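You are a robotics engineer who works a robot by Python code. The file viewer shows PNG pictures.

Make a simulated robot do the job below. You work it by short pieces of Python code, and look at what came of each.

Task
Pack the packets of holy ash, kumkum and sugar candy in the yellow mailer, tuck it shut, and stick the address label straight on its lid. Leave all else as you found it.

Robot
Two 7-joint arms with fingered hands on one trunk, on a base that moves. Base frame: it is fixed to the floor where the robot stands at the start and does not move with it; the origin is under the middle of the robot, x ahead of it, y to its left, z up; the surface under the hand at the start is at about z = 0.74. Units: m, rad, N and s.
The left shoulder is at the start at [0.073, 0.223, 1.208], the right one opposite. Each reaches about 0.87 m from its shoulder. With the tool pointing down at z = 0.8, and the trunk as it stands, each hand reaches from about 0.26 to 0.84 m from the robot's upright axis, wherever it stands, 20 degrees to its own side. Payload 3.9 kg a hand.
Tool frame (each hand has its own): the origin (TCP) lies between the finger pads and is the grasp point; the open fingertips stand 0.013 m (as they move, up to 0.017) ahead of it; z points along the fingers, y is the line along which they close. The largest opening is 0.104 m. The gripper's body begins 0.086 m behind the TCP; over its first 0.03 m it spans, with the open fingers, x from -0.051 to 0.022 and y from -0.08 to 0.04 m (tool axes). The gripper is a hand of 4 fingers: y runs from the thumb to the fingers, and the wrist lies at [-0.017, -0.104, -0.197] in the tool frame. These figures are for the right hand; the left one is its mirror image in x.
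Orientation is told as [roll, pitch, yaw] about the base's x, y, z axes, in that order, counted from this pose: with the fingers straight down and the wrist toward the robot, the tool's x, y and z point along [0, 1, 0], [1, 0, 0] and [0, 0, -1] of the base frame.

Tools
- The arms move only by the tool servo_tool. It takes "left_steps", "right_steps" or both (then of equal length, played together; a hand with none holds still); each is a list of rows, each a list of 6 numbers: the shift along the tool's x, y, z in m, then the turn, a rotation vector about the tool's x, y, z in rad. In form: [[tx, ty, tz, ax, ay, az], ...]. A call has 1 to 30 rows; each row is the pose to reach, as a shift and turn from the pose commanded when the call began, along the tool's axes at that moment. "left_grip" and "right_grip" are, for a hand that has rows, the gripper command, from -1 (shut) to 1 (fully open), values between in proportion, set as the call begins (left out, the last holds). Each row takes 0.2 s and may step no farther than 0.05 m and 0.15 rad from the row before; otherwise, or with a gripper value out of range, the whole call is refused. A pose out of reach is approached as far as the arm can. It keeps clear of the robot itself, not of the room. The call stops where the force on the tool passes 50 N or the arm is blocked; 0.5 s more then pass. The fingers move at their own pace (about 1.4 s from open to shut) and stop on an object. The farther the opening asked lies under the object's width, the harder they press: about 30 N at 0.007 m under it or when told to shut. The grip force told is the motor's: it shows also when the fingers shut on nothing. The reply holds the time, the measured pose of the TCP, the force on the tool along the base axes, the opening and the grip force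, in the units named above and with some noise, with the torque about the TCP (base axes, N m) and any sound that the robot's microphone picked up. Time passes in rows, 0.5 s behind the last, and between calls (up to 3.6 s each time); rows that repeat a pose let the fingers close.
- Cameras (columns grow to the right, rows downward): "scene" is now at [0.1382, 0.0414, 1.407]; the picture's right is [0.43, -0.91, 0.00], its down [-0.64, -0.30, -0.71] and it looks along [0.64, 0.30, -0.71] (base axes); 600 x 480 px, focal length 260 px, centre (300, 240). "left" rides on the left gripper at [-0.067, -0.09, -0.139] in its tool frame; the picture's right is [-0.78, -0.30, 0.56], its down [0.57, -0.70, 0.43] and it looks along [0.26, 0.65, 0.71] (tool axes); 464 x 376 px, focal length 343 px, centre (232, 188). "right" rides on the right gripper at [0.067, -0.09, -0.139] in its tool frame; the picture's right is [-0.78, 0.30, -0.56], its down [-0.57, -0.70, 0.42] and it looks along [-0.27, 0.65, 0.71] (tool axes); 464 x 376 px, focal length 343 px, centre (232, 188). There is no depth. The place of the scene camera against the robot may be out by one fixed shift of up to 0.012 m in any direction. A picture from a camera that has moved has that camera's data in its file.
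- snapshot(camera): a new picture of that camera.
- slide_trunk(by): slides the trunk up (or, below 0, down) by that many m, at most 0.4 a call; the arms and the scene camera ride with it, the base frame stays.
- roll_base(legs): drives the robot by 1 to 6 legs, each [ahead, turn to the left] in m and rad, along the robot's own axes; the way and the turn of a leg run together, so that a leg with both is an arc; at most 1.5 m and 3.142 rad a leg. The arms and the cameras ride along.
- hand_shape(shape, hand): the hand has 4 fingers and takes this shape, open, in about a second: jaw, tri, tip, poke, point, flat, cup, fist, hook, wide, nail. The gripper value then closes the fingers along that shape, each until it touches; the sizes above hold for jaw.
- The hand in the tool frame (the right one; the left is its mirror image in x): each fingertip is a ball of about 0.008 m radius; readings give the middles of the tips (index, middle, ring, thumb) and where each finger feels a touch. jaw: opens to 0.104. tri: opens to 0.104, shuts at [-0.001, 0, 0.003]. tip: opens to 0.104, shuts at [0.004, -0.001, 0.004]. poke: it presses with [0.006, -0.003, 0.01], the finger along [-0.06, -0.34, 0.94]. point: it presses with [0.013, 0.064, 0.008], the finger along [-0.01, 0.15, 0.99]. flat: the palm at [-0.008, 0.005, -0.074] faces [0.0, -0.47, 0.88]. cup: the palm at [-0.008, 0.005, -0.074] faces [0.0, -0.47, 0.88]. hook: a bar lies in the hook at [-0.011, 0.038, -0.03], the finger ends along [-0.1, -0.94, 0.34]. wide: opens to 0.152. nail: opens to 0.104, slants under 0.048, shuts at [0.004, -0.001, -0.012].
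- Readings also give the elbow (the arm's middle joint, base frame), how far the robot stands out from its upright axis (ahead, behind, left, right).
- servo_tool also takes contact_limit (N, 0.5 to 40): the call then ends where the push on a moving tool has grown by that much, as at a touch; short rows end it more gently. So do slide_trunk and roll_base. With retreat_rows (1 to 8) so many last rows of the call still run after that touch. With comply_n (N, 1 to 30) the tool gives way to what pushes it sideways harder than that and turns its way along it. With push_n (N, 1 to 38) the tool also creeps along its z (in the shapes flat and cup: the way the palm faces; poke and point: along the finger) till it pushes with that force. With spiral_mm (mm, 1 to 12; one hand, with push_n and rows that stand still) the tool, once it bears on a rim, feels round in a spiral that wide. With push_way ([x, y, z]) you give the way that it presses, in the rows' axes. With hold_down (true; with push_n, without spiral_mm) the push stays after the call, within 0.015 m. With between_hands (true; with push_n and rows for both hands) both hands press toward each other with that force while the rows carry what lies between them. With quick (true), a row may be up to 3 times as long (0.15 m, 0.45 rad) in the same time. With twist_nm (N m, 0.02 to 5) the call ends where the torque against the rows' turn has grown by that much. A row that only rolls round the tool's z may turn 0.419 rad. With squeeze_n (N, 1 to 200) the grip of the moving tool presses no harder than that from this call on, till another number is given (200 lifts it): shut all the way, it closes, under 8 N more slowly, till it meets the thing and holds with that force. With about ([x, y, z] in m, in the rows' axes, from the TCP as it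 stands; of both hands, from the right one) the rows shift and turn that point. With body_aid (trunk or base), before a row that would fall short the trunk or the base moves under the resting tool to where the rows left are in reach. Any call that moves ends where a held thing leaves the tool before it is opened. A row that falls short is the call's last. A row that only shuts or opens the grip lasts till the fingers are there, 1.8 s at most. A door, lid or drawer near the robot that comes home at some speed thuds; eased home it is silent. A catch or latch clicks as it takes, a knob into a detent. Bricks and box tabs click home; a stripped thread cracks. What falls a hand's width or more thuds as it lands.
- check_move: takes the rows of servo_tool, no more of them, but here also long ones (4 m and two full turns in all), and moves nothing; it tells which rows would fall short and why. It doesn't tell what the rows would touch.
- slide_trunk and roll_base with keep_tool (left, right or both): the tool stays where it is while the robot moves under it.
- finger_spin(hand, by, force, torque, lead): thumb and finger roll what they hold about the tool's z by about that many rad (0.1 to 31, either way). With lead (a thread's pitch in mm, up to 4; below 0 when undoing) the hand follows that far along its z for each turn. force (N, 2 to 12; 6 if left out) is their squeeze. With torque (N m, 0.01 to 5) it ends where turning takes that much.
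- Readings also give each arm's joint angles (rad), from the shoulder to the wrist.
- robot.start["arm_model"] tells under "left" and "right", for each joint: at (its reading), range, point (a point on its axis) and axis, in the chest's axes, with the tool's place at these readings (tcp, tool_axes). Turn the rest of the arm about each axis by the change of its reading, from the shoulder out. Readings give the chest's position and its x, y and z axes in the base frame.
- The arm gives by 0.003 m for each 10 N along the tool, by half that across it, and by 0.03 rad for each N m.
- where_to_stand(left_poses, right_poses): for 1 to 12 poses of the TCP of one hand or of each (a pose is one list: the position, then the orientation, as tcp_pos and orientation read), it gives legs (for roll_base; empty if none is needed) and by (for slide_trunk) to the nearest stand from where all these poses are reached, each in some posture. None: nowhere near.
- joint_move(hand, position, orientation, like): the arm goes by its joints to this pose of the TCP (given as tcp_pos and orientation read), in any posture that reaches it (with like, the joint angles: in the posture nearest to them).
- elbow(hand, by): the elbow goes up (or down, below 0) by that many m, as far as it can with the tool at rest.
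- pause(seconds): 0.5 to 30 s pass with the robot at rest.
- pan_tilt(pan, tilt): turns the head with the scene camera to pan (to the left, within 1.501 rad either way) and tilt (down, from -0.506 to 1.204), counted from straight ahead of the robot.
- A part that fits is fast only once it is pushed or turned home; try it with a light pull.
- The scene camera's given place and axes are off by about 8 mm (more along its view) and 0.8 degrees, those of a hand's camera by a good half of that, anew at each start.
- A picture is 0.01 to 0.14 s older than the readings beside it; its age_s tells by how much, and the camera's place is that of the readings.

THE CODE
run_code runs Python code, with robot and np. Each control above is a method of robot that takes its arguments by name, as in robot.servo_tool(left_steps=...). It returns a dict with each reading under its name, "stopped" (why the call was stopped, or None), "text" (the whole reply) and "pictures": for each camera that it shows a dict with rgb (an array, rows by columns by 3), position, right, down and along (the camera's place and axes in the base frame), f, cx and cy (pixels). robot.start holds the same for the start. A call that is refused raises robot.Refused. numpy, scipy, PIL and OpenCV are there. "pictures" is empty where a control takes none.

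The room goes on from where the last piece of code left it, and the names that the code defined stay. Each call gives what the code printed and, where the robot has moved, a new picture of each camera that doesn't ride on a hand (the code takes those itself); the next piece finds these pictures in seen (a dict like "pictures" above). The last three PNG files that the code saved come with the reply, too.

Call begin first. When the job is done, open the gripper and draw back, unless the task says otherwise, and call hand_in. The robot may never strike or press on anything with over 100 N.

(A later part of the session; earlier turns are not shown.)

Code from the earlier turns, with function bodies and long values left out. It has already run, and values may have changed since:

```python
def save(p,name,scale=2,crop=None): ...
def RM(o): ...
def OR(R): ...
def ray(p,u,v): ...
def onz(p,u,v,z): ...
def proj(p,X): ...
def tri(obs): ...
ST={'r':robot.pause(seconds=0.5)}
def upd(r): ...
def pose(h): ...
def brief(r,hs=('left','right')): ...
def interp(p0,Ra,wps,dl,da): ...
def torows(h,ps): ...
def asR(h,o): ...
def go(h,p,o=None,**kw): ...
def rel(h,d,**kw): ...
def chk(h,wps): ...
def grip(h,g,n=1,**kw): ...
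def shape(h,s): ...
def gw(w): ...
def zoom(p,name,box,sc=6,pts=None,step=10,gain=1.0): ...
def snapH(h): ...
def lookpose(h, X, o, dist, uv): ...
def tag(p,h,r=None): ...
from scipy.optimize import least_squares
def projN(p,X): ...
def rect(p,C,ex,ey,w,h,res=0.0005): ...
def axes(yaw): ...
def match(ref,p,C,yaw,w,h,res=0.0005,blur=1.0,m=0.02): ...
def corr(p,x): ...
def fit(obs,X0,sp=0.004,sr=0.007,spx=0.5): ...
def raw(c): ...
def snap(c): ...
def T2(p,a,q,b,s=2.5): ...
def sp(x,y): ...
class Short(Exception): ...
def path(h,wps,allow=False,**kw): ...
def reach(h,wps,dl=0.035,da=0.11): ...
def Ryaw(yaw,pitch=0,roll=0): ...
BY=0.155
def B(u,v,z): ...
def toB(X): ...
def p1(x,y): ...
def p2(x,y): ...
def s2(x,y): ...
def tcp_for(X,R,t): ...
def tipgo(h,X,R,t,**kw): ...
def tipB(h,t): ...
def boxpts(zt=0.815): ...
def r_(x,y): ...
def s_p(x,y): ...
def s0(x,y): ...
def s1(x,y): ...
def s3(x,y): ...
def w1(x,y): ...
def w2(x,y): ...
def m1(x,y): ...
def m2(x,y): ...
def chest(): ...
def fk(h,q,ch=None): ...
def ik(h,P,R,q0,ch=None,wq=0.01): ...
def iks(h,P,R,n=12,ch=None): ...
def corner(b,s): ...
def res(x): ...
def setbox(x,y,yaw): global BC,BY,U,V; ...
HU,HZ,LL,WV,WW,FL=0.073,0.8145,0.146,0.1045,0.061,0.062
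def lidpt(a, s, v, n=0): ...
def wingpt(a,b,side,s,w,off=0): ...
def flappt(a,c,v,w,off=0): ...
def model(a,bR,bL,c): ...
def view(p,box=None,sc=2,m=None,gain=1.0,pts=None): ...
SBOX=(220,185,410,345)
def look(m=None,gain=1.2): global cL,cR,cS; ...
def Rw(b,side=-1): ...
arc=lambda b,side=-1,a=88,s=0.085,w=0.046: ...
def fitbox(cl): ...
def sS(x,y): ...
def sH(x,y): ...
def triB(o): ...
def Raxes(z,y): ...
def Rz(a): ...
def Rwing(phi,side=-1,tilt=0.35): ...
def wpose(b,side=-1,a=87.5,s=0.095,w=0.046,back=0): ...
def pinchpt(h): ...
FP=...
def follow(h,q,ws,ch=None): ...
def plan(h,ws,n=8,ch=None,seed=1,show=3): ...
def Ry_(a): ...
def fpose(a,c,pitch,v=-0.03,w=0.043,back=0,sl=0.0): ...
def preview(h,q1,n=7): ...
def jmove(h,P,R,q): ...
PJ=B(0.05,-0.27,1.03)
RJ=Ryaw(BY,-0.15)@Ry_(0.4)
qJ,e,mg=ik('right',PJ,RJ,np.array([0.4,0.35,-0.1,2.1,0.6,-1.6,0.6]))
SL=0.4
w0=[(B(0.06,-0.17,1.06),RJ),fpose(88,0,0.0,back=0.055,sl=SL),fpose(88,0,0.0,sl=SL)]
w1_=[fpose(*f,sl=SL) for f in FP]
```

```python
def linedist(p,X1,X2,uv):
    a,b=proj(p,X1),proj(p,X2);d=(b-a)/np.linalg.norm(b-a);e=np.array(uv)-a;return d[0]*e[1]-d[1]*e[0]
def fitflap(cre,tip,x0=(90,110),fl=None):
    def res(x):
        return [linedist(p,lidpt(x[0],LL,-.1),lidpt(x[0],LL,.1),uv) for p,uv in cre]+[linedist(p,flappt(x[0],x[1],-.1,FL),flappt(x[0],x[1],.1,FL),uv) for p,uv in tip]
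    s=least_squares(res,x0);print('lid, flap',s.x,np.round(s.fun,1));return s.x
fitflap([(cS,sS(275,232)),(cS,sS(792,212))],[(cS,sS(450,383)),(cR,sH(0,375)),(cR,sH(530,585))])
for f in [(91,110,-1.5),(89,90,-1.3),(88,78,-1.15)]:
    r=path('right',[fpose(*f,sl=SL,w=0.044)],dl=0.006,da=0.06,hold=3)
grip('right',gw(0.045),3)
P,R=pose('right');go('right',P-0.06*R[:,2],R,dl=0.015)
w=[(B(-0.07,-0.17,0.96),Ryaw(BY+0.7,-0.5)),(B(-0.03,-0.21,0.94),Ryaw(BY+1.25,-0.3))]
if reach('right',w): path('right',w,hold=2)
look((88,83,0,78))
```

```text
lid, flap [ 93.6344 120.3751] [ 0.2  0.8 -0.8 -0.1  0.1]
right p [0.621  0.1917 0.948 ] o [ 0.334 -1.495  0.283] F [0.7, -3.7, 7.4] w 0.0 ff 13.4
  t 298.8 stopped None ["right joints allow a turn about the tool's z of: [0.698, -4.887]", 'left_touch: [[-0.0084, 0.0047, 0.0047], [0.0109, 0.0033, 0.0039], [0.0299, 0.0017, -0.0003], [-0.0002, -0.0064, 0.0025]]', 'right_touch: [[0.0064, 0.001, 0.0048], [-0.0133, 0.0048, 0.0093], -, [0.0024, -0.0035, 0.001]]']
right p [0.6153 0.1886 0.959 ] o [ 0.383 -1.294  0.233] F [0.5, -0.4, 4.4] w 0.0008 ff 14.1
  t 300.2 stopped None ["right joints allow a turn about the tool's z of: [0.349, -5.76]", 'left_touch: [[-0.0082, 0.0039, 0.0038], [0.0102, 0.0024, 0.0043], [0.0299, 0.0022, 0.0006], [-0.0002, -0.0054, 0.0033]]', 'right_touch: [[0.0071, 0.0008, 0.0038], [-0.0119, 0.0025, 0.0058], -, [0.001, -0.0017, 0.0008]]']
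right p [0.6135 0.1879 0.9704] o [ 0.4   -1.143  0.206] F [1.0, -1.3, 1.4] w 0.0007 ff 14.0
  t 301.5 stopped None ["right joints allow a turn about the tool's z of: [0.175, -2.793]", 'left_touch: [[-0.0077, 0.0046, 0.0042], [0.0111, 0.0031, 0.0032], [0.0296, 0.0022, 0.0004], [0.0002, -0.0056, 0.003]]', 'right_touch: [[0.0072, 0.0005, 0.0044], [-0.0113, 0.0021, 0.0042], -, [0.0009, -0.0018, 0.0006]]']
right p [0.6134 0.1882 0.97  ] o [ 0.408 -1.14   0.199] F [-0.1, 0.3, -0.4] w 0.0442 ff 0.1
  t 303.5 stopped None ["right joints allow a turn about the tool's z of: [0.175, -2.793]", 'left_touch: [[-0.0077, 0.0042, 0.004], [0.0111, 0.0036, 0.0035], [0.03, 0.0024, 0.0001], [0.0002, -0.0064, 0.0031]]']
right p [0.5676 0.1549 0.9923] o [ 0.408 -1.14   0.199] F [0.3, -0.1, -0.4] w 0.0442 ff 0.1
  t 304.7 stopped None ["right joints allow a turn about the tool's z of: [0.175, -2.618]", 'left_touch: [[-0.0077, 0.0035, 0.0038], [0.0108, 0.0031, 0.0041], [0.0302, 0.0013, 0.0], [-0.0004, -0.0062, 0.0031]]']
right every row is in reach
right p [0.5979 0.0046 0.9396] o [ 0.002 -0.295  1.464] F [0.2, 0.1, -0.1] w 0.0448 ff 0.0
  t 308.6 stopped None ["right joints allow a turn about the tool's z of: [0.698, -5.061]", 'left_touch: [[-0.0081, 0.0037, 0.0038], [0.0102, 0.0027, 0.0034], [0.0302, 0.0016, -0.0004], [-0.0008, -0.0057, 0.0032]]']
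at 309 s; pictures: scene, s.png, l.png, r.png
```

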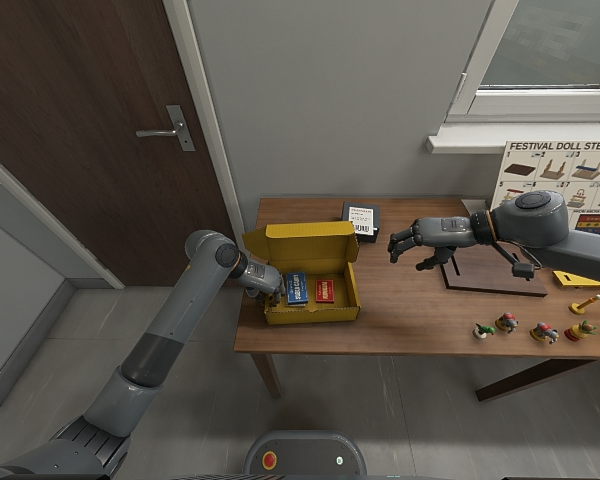

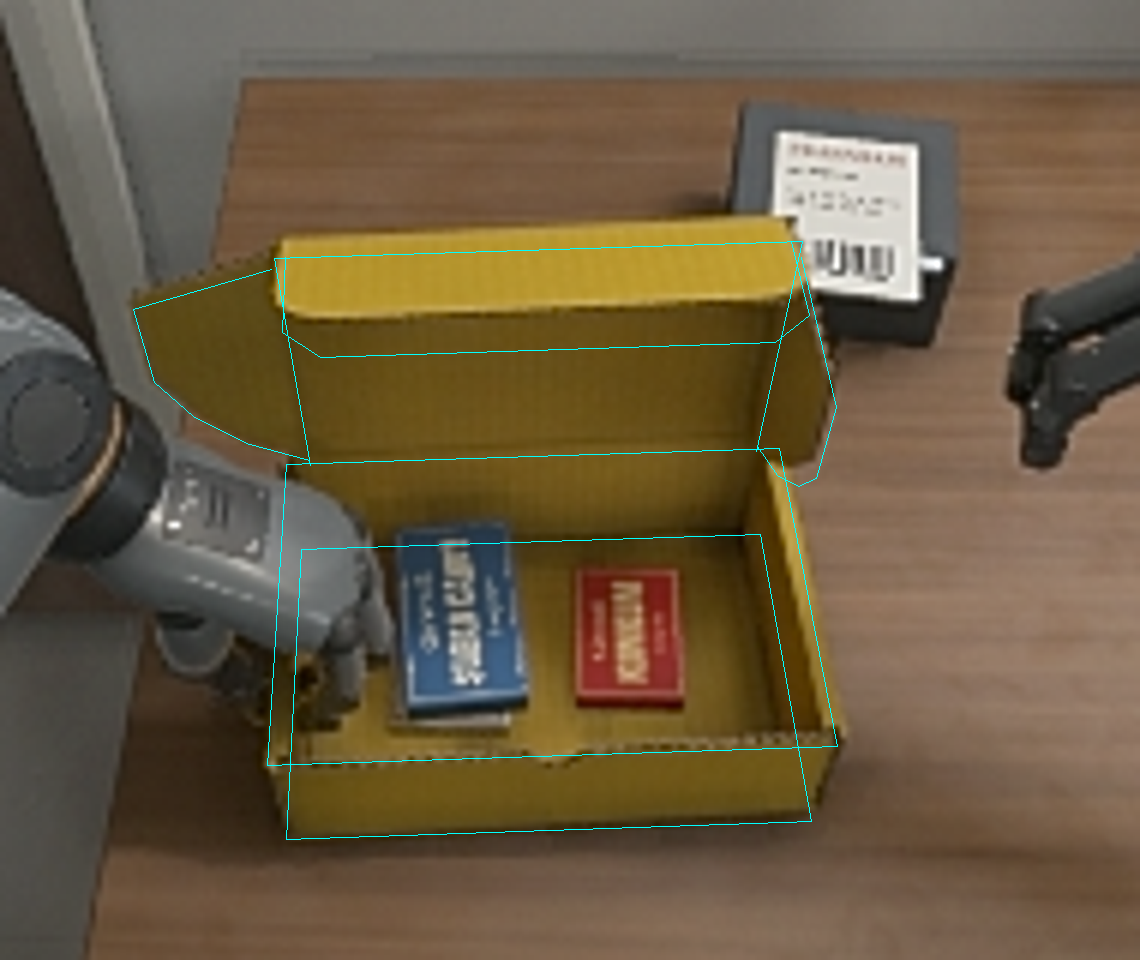

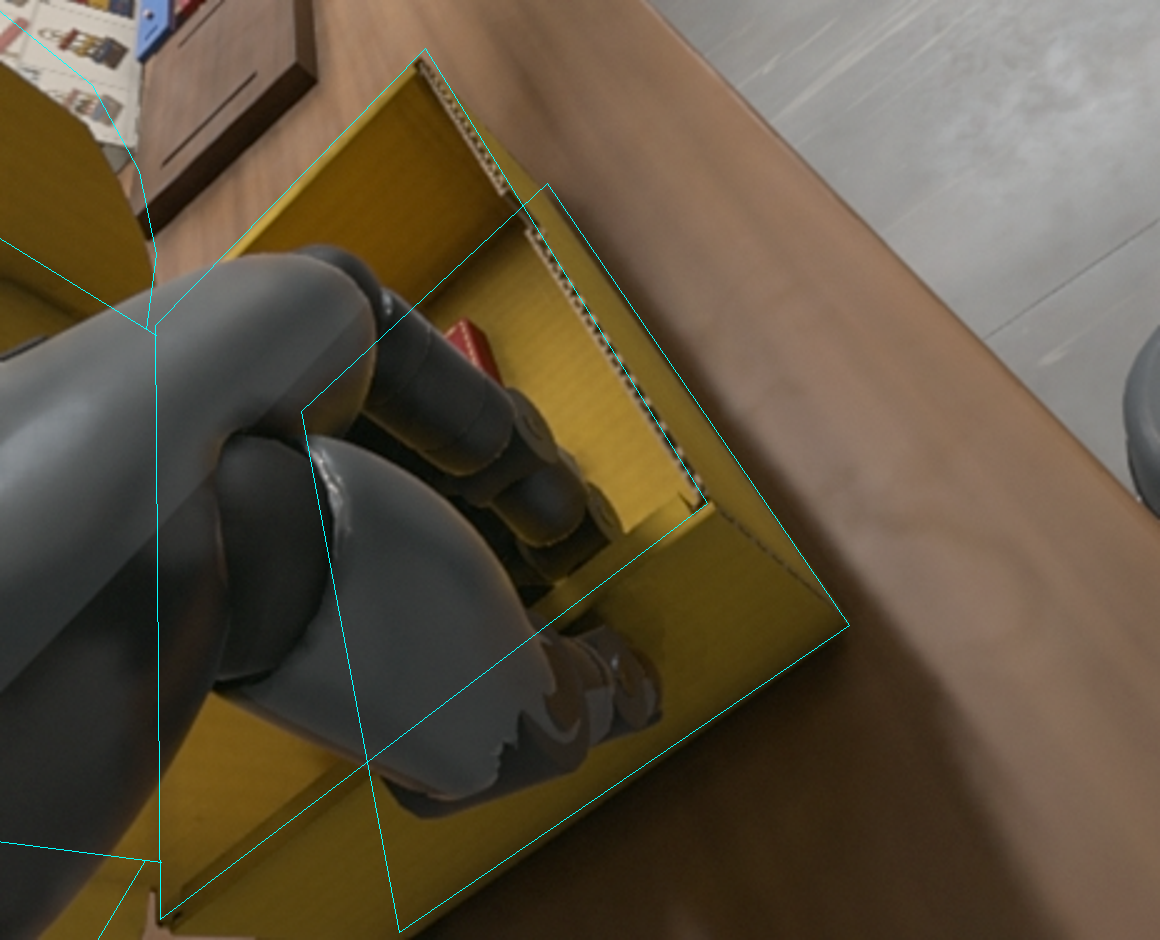

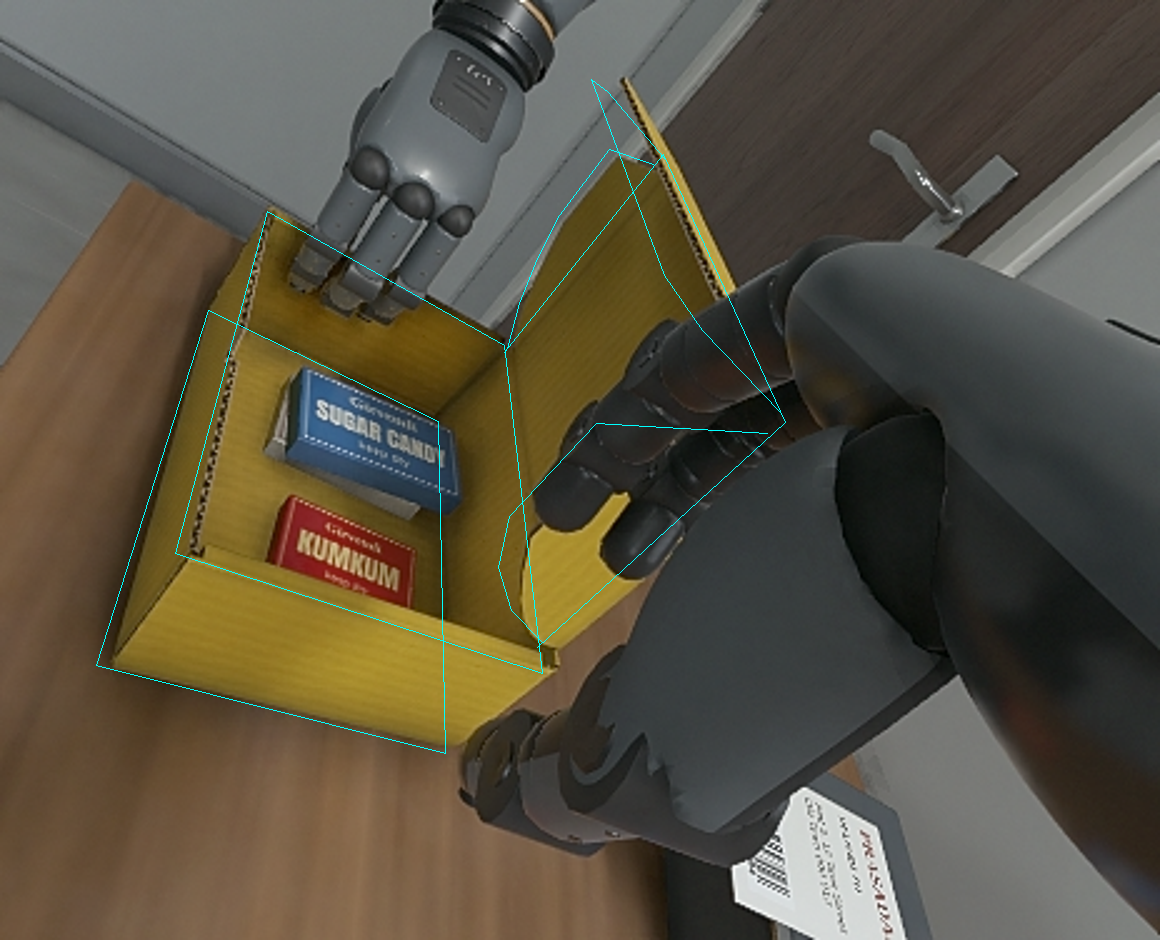

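```python
x=fitbox([(cS,(-1,1,1),sS(264,765)),(cS,(-1,-1,1),sS(843,733)),(cS,(-1,-1,0),sS(817,808)),(cS,(-1,1,0),sS(287,838)),(cL,(-1,-1,1),sH(417,58)),(cL,(-1,1,1),sH(714,505)),(cR,(1,-1,1),sH(558,674)),(cR,(-1,-1,1),sH(190,558)),(cR,(-1,-1,0),sH(114,665)),(cR,(-1,1,1),sH(269,206))])
setbox(*x)
fitflap([(cS,sS(280,241)),(cS,sS(792,218))],[(cS,sS(500,309)),(cR,sH(655,150)),(cR,sH(715,290))],(90,70))
print(ST['r']['right_joint angles'],ST['r']['left_joint angles'])
```

```text
[0.5836 0.219  0.2367] [ 0.4  0.4 -1.6  0.3 -1.6  0.3 -0.2  0.4 -0.3  0.8 -1.4 -0.6 -2.9 -2.4
  0.9 -0.5 -0.8  0.9 -1.   2. ]
lid, flap [91.6749 74.9657] [ 0.  -0.3  0.5  1.  -1. ]
[0.667, 1.63, -1.171, 1.85, -0.408, 0.735, 1.424] [0.14, 0.335, -0.358, 1.929, 0.939, -1.564, -0.974]
at 309 s; pictures: none, as the robot has not moved
```

```python
shape('right','jaw')
RC=Ryaw(BY,0.03)@Ry_(0.3)
def cpose(s,a=91.5,v=-0.02,n=0.0155): return (tcp_for(lidpt(a,s,v,n),RC,[0,-0.002,0.003]),RC)
w0=[(B(0.0,-0.2,1.02),Ryaw(BY+0.7,-0.1)),(B(0.05,-0.1,1.03),RC),cpose(0.20)]
if not reach('right',w0+[cpose(0.11)]):
    plan('right',w0[1:]+[cpose(0.11)],n=5)
```

```text
right jaw [[0.0117, 0.0591, 0.0031], [-0.011, 0.0599, 0.0038], [-0.0334, 0.0535, 0.0007], [0.0007, -0.0587, 0.0012]] 0.0959
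right right hand would fall short: row 7, 8, 9, 10, 11 (row 7: joint 5, 7 at its end (1 is at the shoulder); short by 0.02 m and 0.122 rad; another posture of the arm reaches the last pose; with body_aid the robot looks for a place from which the rows are in reach)
  seed 4 margin 0.30 jump 0.19 [ 0.59  0.91 -0.51  2.21  0.84 -1.4   1.08] [ 0.6   0.71 -0.82  2.04  0.52 -1.26  1.18] elb [-0.28 -0.39  1.07] [-0.27 -0.34  1.03]
  seed 5 margin 0.30 jump 0.22 [ 0.46  0.42 -0.28  2.16  0.54 -1.71  0.76] [ 0.39  0.34 -0.56  1.99  0.31 -1.44  0.85] elb [-0.28 -0.29  0.98] [-0.3  -0.26  0.96]
  seed 1 margin 0.30 jump 0.22 [ 0.46  0.41 -0.28  2.16  0.53 -1.71  0.75] [ 0.39  0.33 -0.55  1.99  0.31 -1.44  0.85] elb [-0.28 -0.28  0.98] [-0.3  -0.26  0.96]
at 310 s; pictures: scene
```

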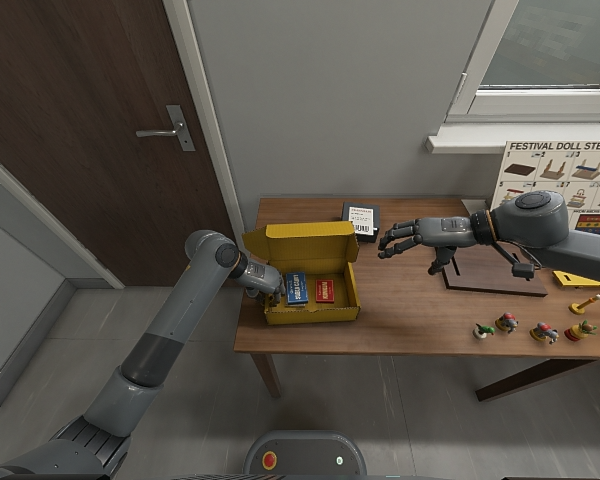

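```python
w=[(B(0.0,-0.29,1.0),Ryaw(BY+1.0,-0.2))]
if reach('right',w): path('right',w,grip=gw(0.037))
print(ST['r']['right_joint angles'])
qJ,e,mg=ik('right',PJ,RJ,np.array([0.4,0.6,-0.1,2.1,0.8,-1.4,0.6]));preview('right',qJ)
```

```text
right every row is in reach
right p [ 0.6509 -0.0616  0.9996] o [ 0.002 -0.211  1.24 ] F [0.0, 0.8, 0.1] w 0.0414 ff 5.1
  t 312.9 stopped None ["right joints allow a turn about the tool's z of: [0.524, -5.236]", 'left_touch: [[-0.0075, 0.0039, 0.0044], [0.0114, 0.0026, 0.0042], [0.0296, 0.0008, 0.0007], [0.0, -0.0066, 0.0029]]']
[0.764, 1.751, -1.145, 1.749, -0.445, 0.787, 1.667]
  tcp [-0.   -0.29  1.  ] elb [-0.39 -0.46  1.26] wr [-0.06 -0.42  1.17]
  tcp [ 0.09 -0.21  1.06] elb [-0.36 -0.46  1.22] wr [-0.04 -0.36  1.17]
  tcp [ 0.14 -0.19  1.12] elb [-0.35 -0.46  1.17] wr [-0.03 -0.32  1.18]
  tcp [ 0.17 -0.21  1.15] elb [-0.34 -0.44  1.12] wr [-0.03 -0.3   1.19]
  tcp [ 0.16 -0.24  1.13] elb [-0.34 -0.42  1.07] wr [-0.04 -0.3   1.2 ]
  tcp [ 0.12 -0.27  1.08] elb [-0.36 -0.39  1.02] wr [-0.06 -0.33  1.2 ]
  tcp [ 0.04 -0.27  1.03] elb [-0.38 -0.36  0.98] wr [-0.09 -0.36  1.19]
at 313 s; pictures: scene
```

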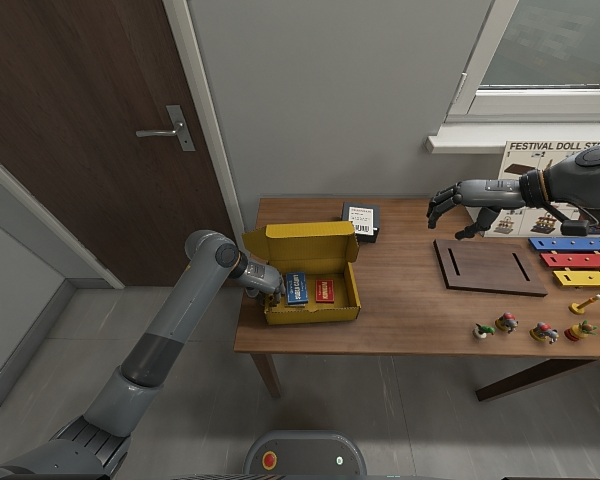

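```python
jmove('right',PJ,RJ,qJ)
w0=[(B(0.055,-0.12,1.04),RC),cpose(0.20)]
if reach('right',w0+[cpose(0.11)]):
    r=path('right',w0,hold=1);print(r['right_fingertips'])
    for s in (0.155,0.135,0.12):
        r=path('right',[cpose(s)],dl=0.005,hold=3);brief(r,('left',))
        if np.linalg.norm(r['right_contact_force'])>15: break
    print(r['right_fingertips'])
    look((91.5,83,0,132))
```

```text
Traceback (most recent call last):
  File "code72", line 2, in <module>
    jmove('right',PJ,RJ,qJ)
    ~~~~~^^^^^^^^^^^^^^^^^^
  File "code64", line 7, in jmove
    r=upd(robot.joint_move(hand=h,position=list(map(float,P)),orientation=list(map(float,OR(R))),like=list(map(float,q))));brief(r,(h,));print(r[h+'_joint angles']);return r
          ~~~~~~~~~~~~~~~~^^^^^^^^^^^^^^^^^^^^^^^^^^^^^^^^^^^^^^^^^^^^^^^^^^^^^^^^^^^^^^^^^^^^^^^^^^^^^^^^^^^^^^^^^^^^^^^
Refused: it found no way there; nothing moved
at 313 s; pictures: scene
```

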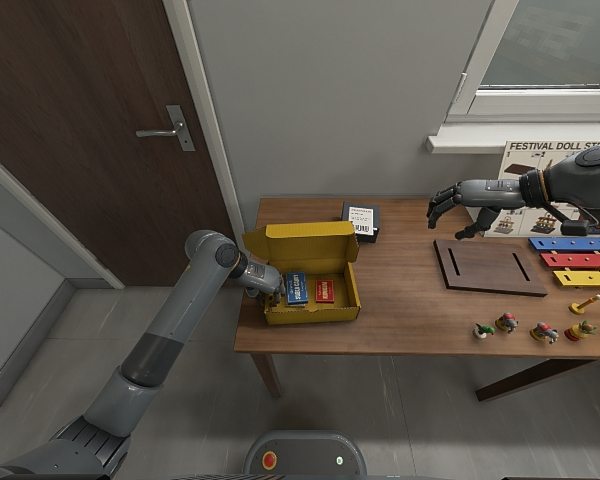

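```python
def jpath(h,q1,ts=(0.55,1.0)):
    q0=np.array(ST['r'][h+'_joint angles'])
    for t in ts:
        q=q0+(np.array(q1)-q0)*t;P,R,_=fk(h,q);jmove(h,P,R,q)
jpath('right',qJ)
w0=[(B(0.055,-0.12,1.04),RC),cpose(0.20)]
reach('right',w0+[cpose(0.11)])
```

```text
right p [0.801  0.0445 1.1433] o [ 0.105 -0.832  0.433] F [0.6, -0.1, 0.2] w 0.037 ff 0.1
  t 314.8 stopped None ['left_touch: [[-0.0074, 0.0036, 0.0043], [0.0118, 0.0027, 0.0042], [0.03, 0.0017, -0.0003], [-0.0004, -0.0063, 0.0027]]']
[0.618, 1.393, -0.738, 1.897, -0.199, -0.265, 1.726]
right p [ 0.6868 -0.0369  1.0308] o [ 0.397 -0.153  0.21 ] F [0.5, -0.2, 0.3] w 0.037 ff 0.2
  t 316.9 stopped None ['left_touch: [[-0.0077, 0.0041, 0.0041], [0.0108, 0.0029, 0.0043], [0.0299, 0.0019, 0.0002], [-0.0004, -0.0062, 0.0027]]']
[0.066, 0.986, 0.073, 2.185, 1.072, -1.126, 0.604]
right every row is in reach
at 317 s; pictures: scene
```

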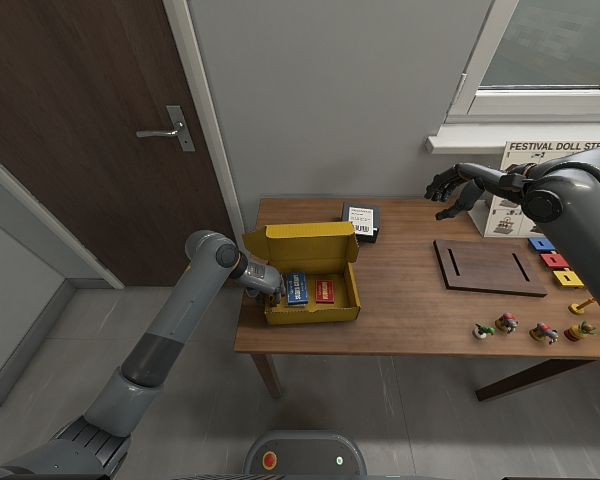

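```python
r=path('right',w0,hold=1);print(r['right_fingertips'])
for s in (0.155,0.135,0.12):
    r=path('right',[cpose(s)],dl=0.005,hold=3)
    if np.linalg.norm(r['right_contact_force'])>15: break
print(r['right_fingertips'])
look((91.5,83,0,132))
```

```text
right p [0.6527 0.2122 1.0177] o [0.306 0.034 0.234] F [-0.4, 0.8, -0.3] w 0.037 ff 0.1
  t 319.2 stopped None ["right joints allow a turn about the tool's z of: [1.92, -3.84]", 'left_touch: [[-0.008, 0.0041, 0.0043], [0.0117, 0.0029, 0.0044], [0.0289, 0.0014, -0.0002], [0.0001, -0.0059, 0.0026]]']
[[0.0089, 0.0257, 0.0042], [-0.011, 0.0265, 0.0037], [-0.0318, 0.0258, 0.0007], [0.0, -0.0267, 0.0025]]
right p [0.6502 0.2143 0.9727] o [0.298 0.028 0.241] F [0.5, 0.5, 1.6] w 0.037 ff 0.1
  t 322.0 stopped None ["right joints allow a turn about the tool's z of: [1.745, -4.014]", 'left_touch: [[-0.0082, 0.0043, 0.0039], [0.011, 0.0034, 0.004], [0.03, 0.0018, -0.0003], [0.0001, -0.0059, 0.0034]]', 'right_touch: [-, -, -, [-0.0061, -0.0304, 0.012]]']
right p [0.6479 0.2151 0.9532] o [0.3   0.029 0.241] F [-1.8, 0.1, 3.8] w 0.0369 ff 0.0
  t 323.8 stopped None ["right joints allow a turn about the tool's z of: [1.92, -3.84]", 'left_touch: [[-0.0082, 0.0037, 0.004], [0.0109, 0.0035, 0.0037], [0.0298, 0.002, 0.0003], [0.0004, -0.0067, 0.0029]]', 'right_touch: [-, -, -, [-0.0058, -0.03, 0.0112]]']
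right p [0.6494 0.2124 0.9377] o [0.3   0.032 0.234] F [0.1, 0.6, 5.0] w 0.0383 ff 0.0
  t 325.6 stopped None ["right joints allow a turn about the tool's z of: [1.92, -3.84]", 'left_touch: [[-0.0076, 0.0039, 0.0048], [0.011, 0.003, 0.0037], [0.03, 0.0018, -0.0005], [0.0, -0.0061, 0.0033]]', 'right_touch: [-, -, -, [-0.0015, -0.0239, 0.0083]]']
[[0.0089, 0.0257, 0.0042], [-0.011, 0.0265, 0.0037], [-0.0318, 0.0258, 0.0007], [-0.0004, -0.0284, 0.0018]]
at 326 s; pictures: scene, s.png, l.png, r.png
```

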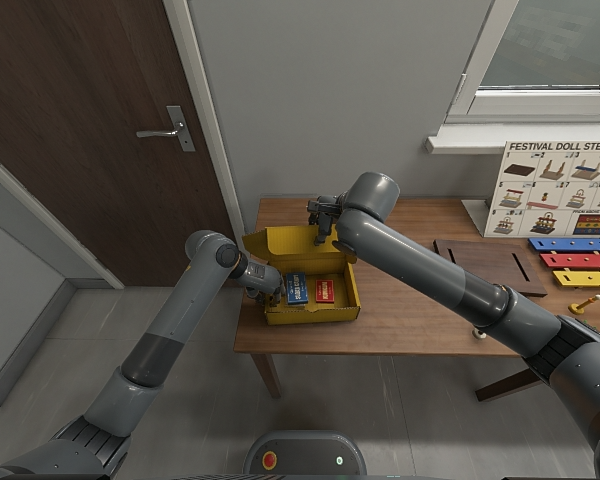

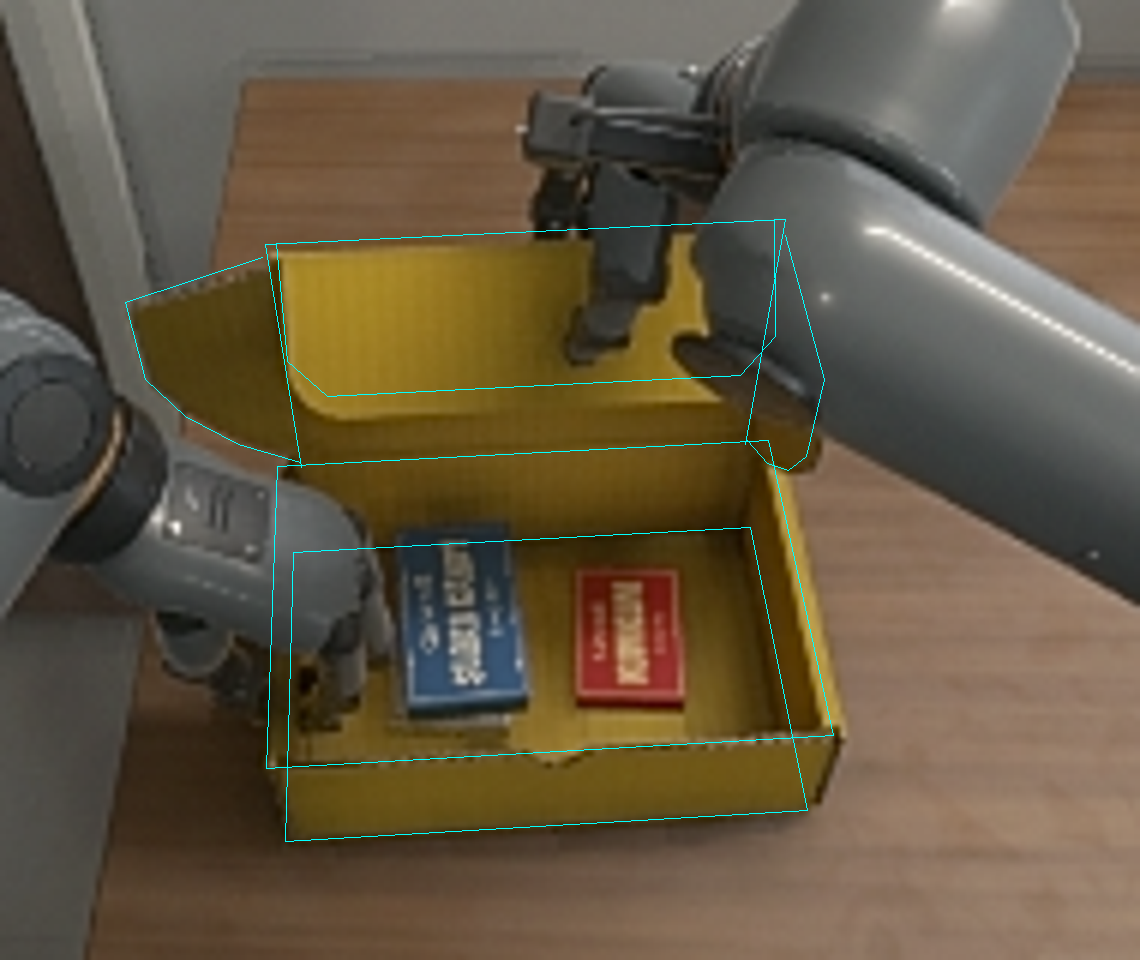

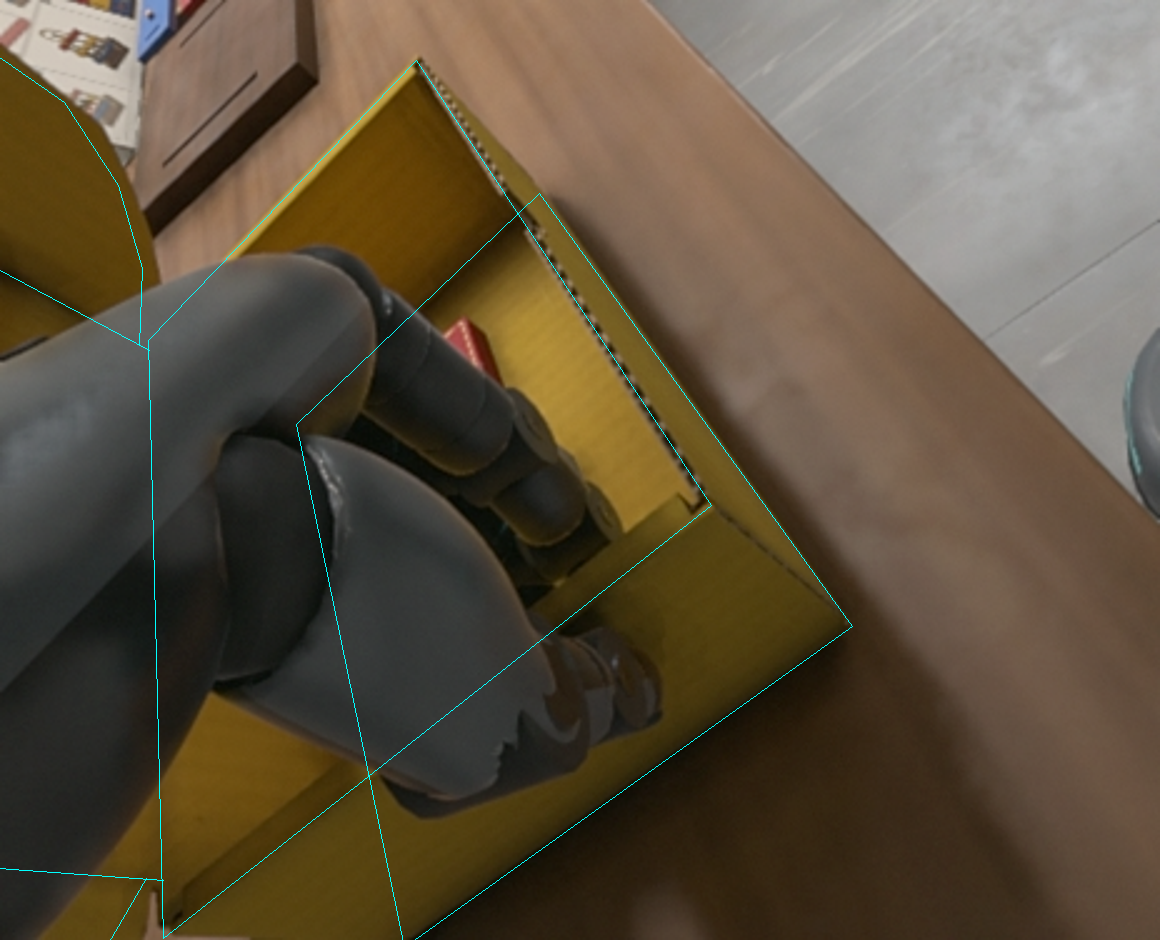

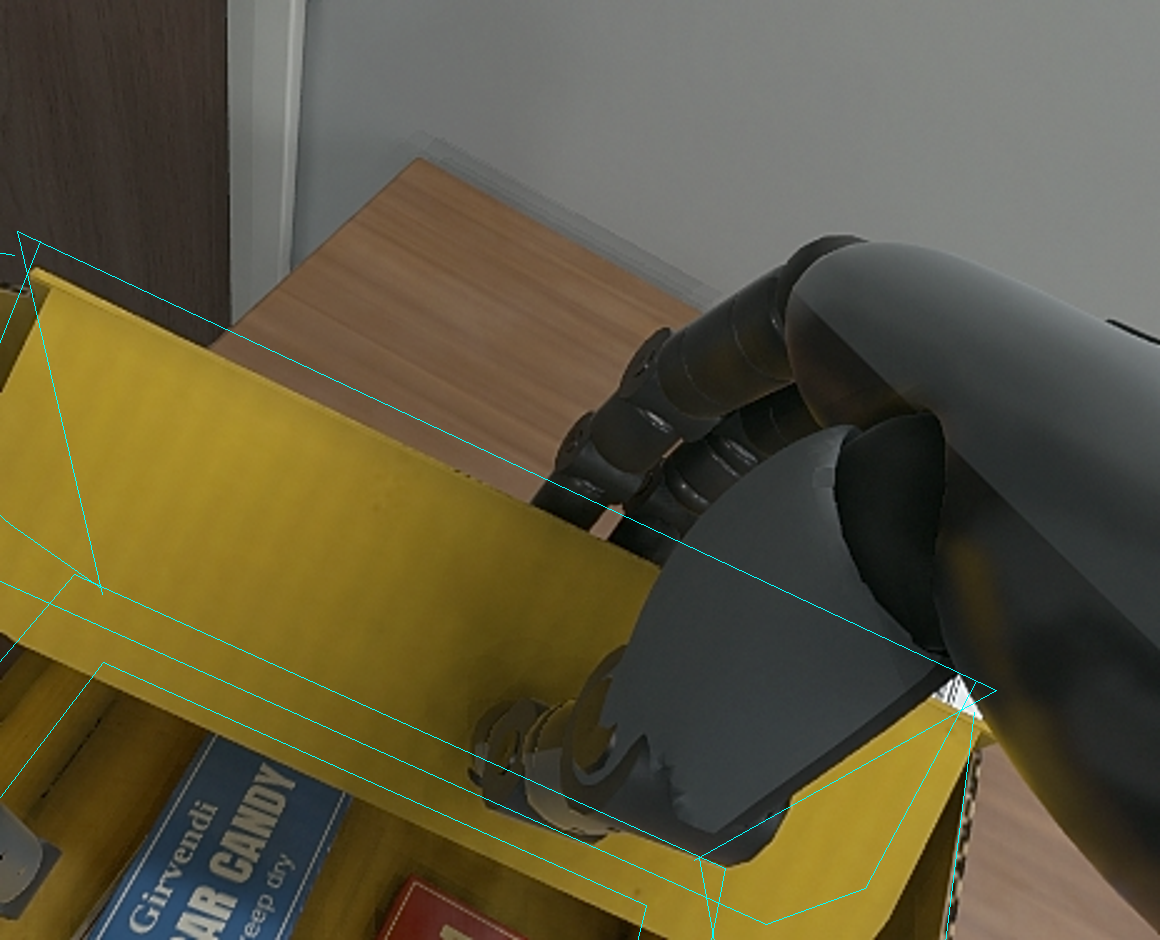

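```python
r=path('right',[cpose(0.113)],dl=0.004,hold=4)
cS,cR=snap('scene'),snap('right');view(cR,None,2,(88,83,0,137)).save('a.png')
r=path('right',[cpose(0.19)],dl=0.01)
w=[(B(0.0,-0.12,1.02),Ryaw(BY+0.6,0)),(B(-0.10,-0.2,0.97),Ryaw(BY+0.9,0))]
if reach('right',w): path('right',w,hold=2)
print(ST['r']['right_joint angles'])
cS,cR=snap('scene'),snap('right');view(cS,SBOX,6,(90,83,0,90)).save('s.png');view(cR,None,2.5,(90,83,0,90)).save('r.png')
```

```text
right p [0.6491 0.2129 0.9317] o [0.3   0.029 0.235] F [-1.7, -0.8, 4.3] w 0.0365 ff 0.0
  t 327.0 stopped None ["right joints allow a turn about the tool's z of: [1.92, -3.84]", 'left_touch: [[-0.0081, 0.003, 0.0039], [0.0109, 0.003, 0.0036], [0.0293, 0.0024, 0.0004], [0.0, -0.0058, 0.0027]]', 'right_touch: [-, -, -, [-0.0018, -0.023, 0.0077]]']
right p [0.653  0.2142 1.0057] o [0.3   0.029 0.235] F [1.0, -0.5, -0.7] w 0.0366 ff 0.0
  t 329.1 stopped None ["right joints allow a turn about the tool's z of: [1.92, -4.014]", 'left_touch: [[-0.008, 0.0036, 0.0039], [0.0107, 0.0036, 0.0041], [0.0297, 0.0017, -0.0003], [-0.0001, -0.0058, 0.003]]']
right every row is in reach
right p [0.5332 0.0009 0.9712] o [-0.003  0.     1.136] F [0.1, -0.6, 0.1] w 0.0366 ff 0.0
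  t 332.0 stopped None ["right joints allow a turn about the tool's z of: [0.0, -3.316]", 'left_touch: [[-0.0085, 0.0041, 0.0034], [0.0105, 0.0032, 0.0038], [0.03, 0.0011, -0.0002], [0.0, -0.0063, 0.003]]']
[-0.173, 1.255, 0.08, 2.499, 1.412, -1.121, -0.169]
at 332 s; pictures: scene, a.png, s.png, r.png
```

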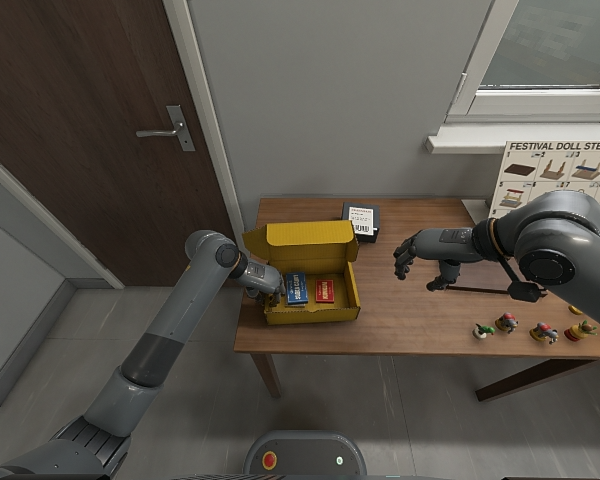

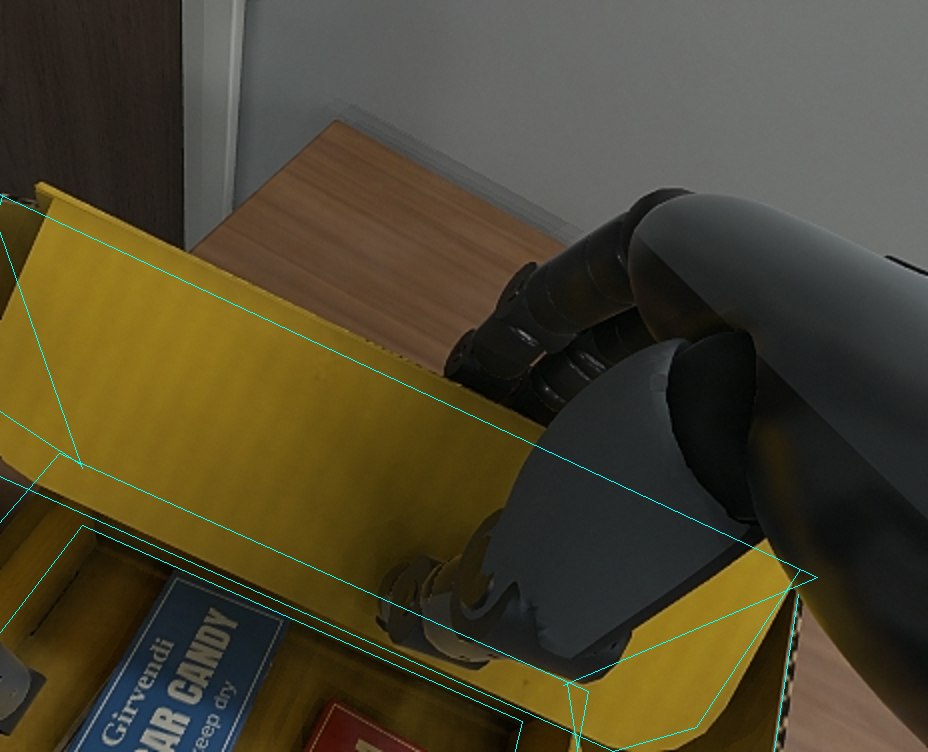

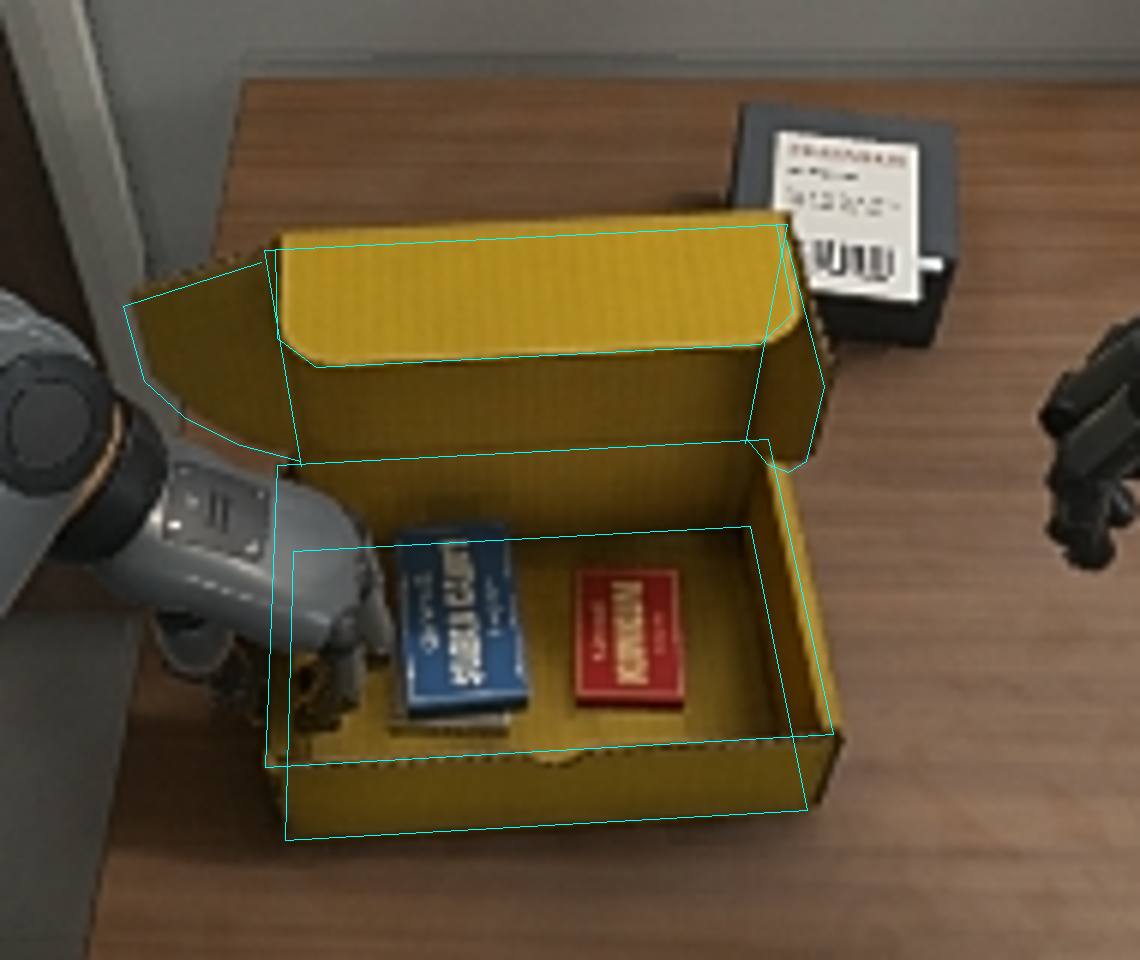

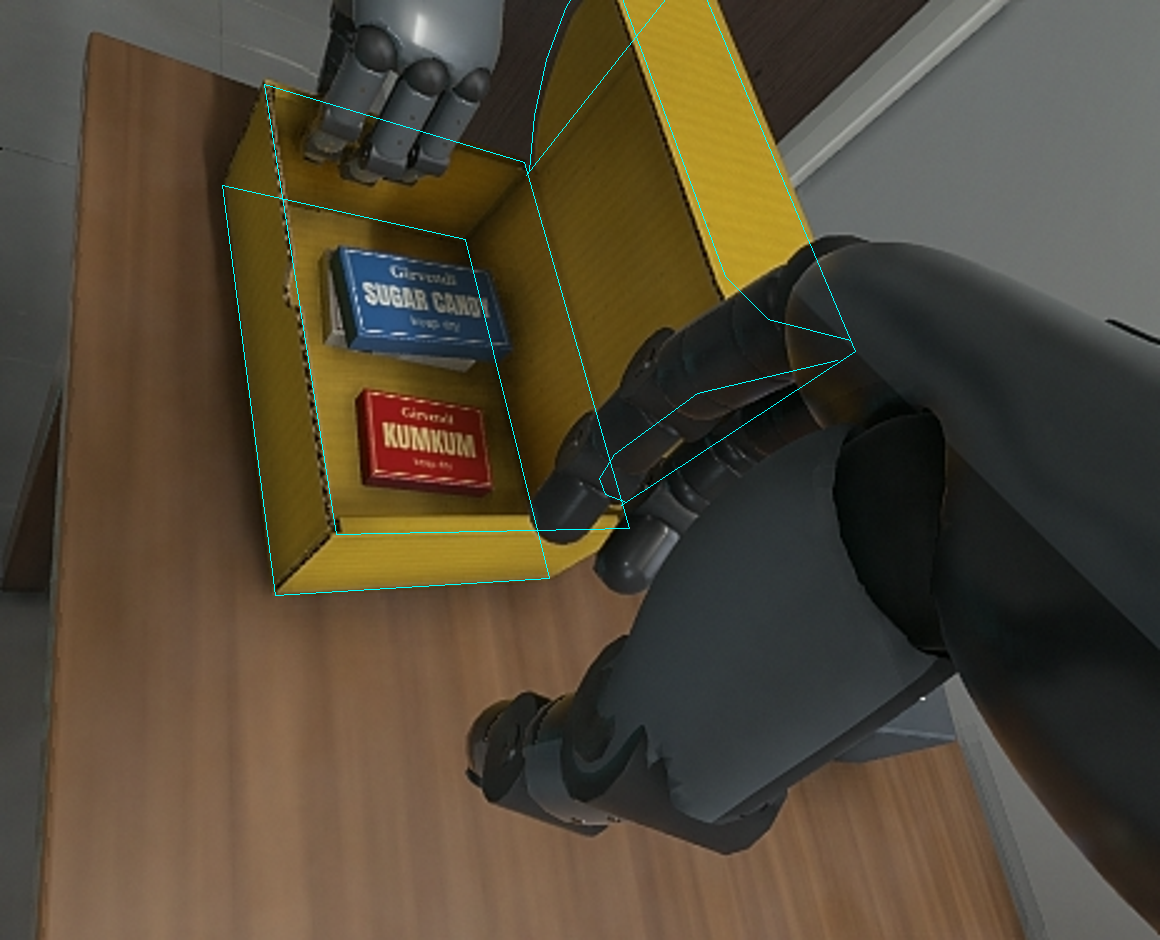

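```python
P,R=pose('left');g=toB(P);dy=0.160-0.232
setbox(0.5746,0.2134,0.160)
go('left',B(*g[:2],0.7975),Rz(dy)@R,dl=0.004,da=0.02,hold=1)
RHr=Ryaw(BY+np.pi/2,0,-0.12)
w=[(B(-0.07,-0.15,0.90),Ryaw(BY+1.3,0,-0.1)),(B(-0.05,-0.1095,0.85),RHr)]
if reach('right',w+[(B(-0.045,-0.1095,0.795),RHr)]):
    path('right',w,grip=gw(0.04),hold=1)
    go('right',B(-0.045,-0.1095,0.795),RHr,dl=0.008,contact_limit=2.5)
look((91.5,83,0,94))
```

```text
left p [0.5208 0.3143 0.7979] o [ 0.001  0.001 -1.481] F [0.3, 1.2, -1.5] w 0.0017 ff 25.0
  t 333.2 stopped None ["left joints allow a turn about the tool's z of: [2.967, -1.571]", 'left_touch: [[-0.0088, 0.0041, 0.0047], [0.0103, 0.0023, 0.0039], [0.0289, 0.0003, 0.0009], [0.0, -0.0061, 0.0026]]']
right every row is in reach
right p [0.542  0.0974 0.8497] o [-0.118  0.002  1.739] F [0.6, -0.1, -0.1] w 0.039 ff 0.1
  t 335.3 stopped None ["right joints allow a turn about the tool's z of: [2.618, -3.84]", 'left_touch: [[-0.0083, 0.0042, 0.0037], [0.0109, 0.0018, 0.0041], [0.0292, 0.0013, -0.0002], [0.0001, -0.0063, 0.0026]]']
right p [0.5481 0.0977 0.795 ] o [-0.116  0.     1.729] F [-0.2, 0.6, 0.2] w 0.039 ff 0.0
  t 338.0 stopped None ["right joints allow a turn about the tool's z of: [2.094, -3.84]", 'left_touch: [[-0.0079, 0.004, 0.0042], [0.0112, 0.003, 0.004], [0.029, 0.0, -0.0004], [-0.0002, -0.0051, 0.0034]]']
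at 338 s; pictures: scene, s.png, l.png, r.png
```

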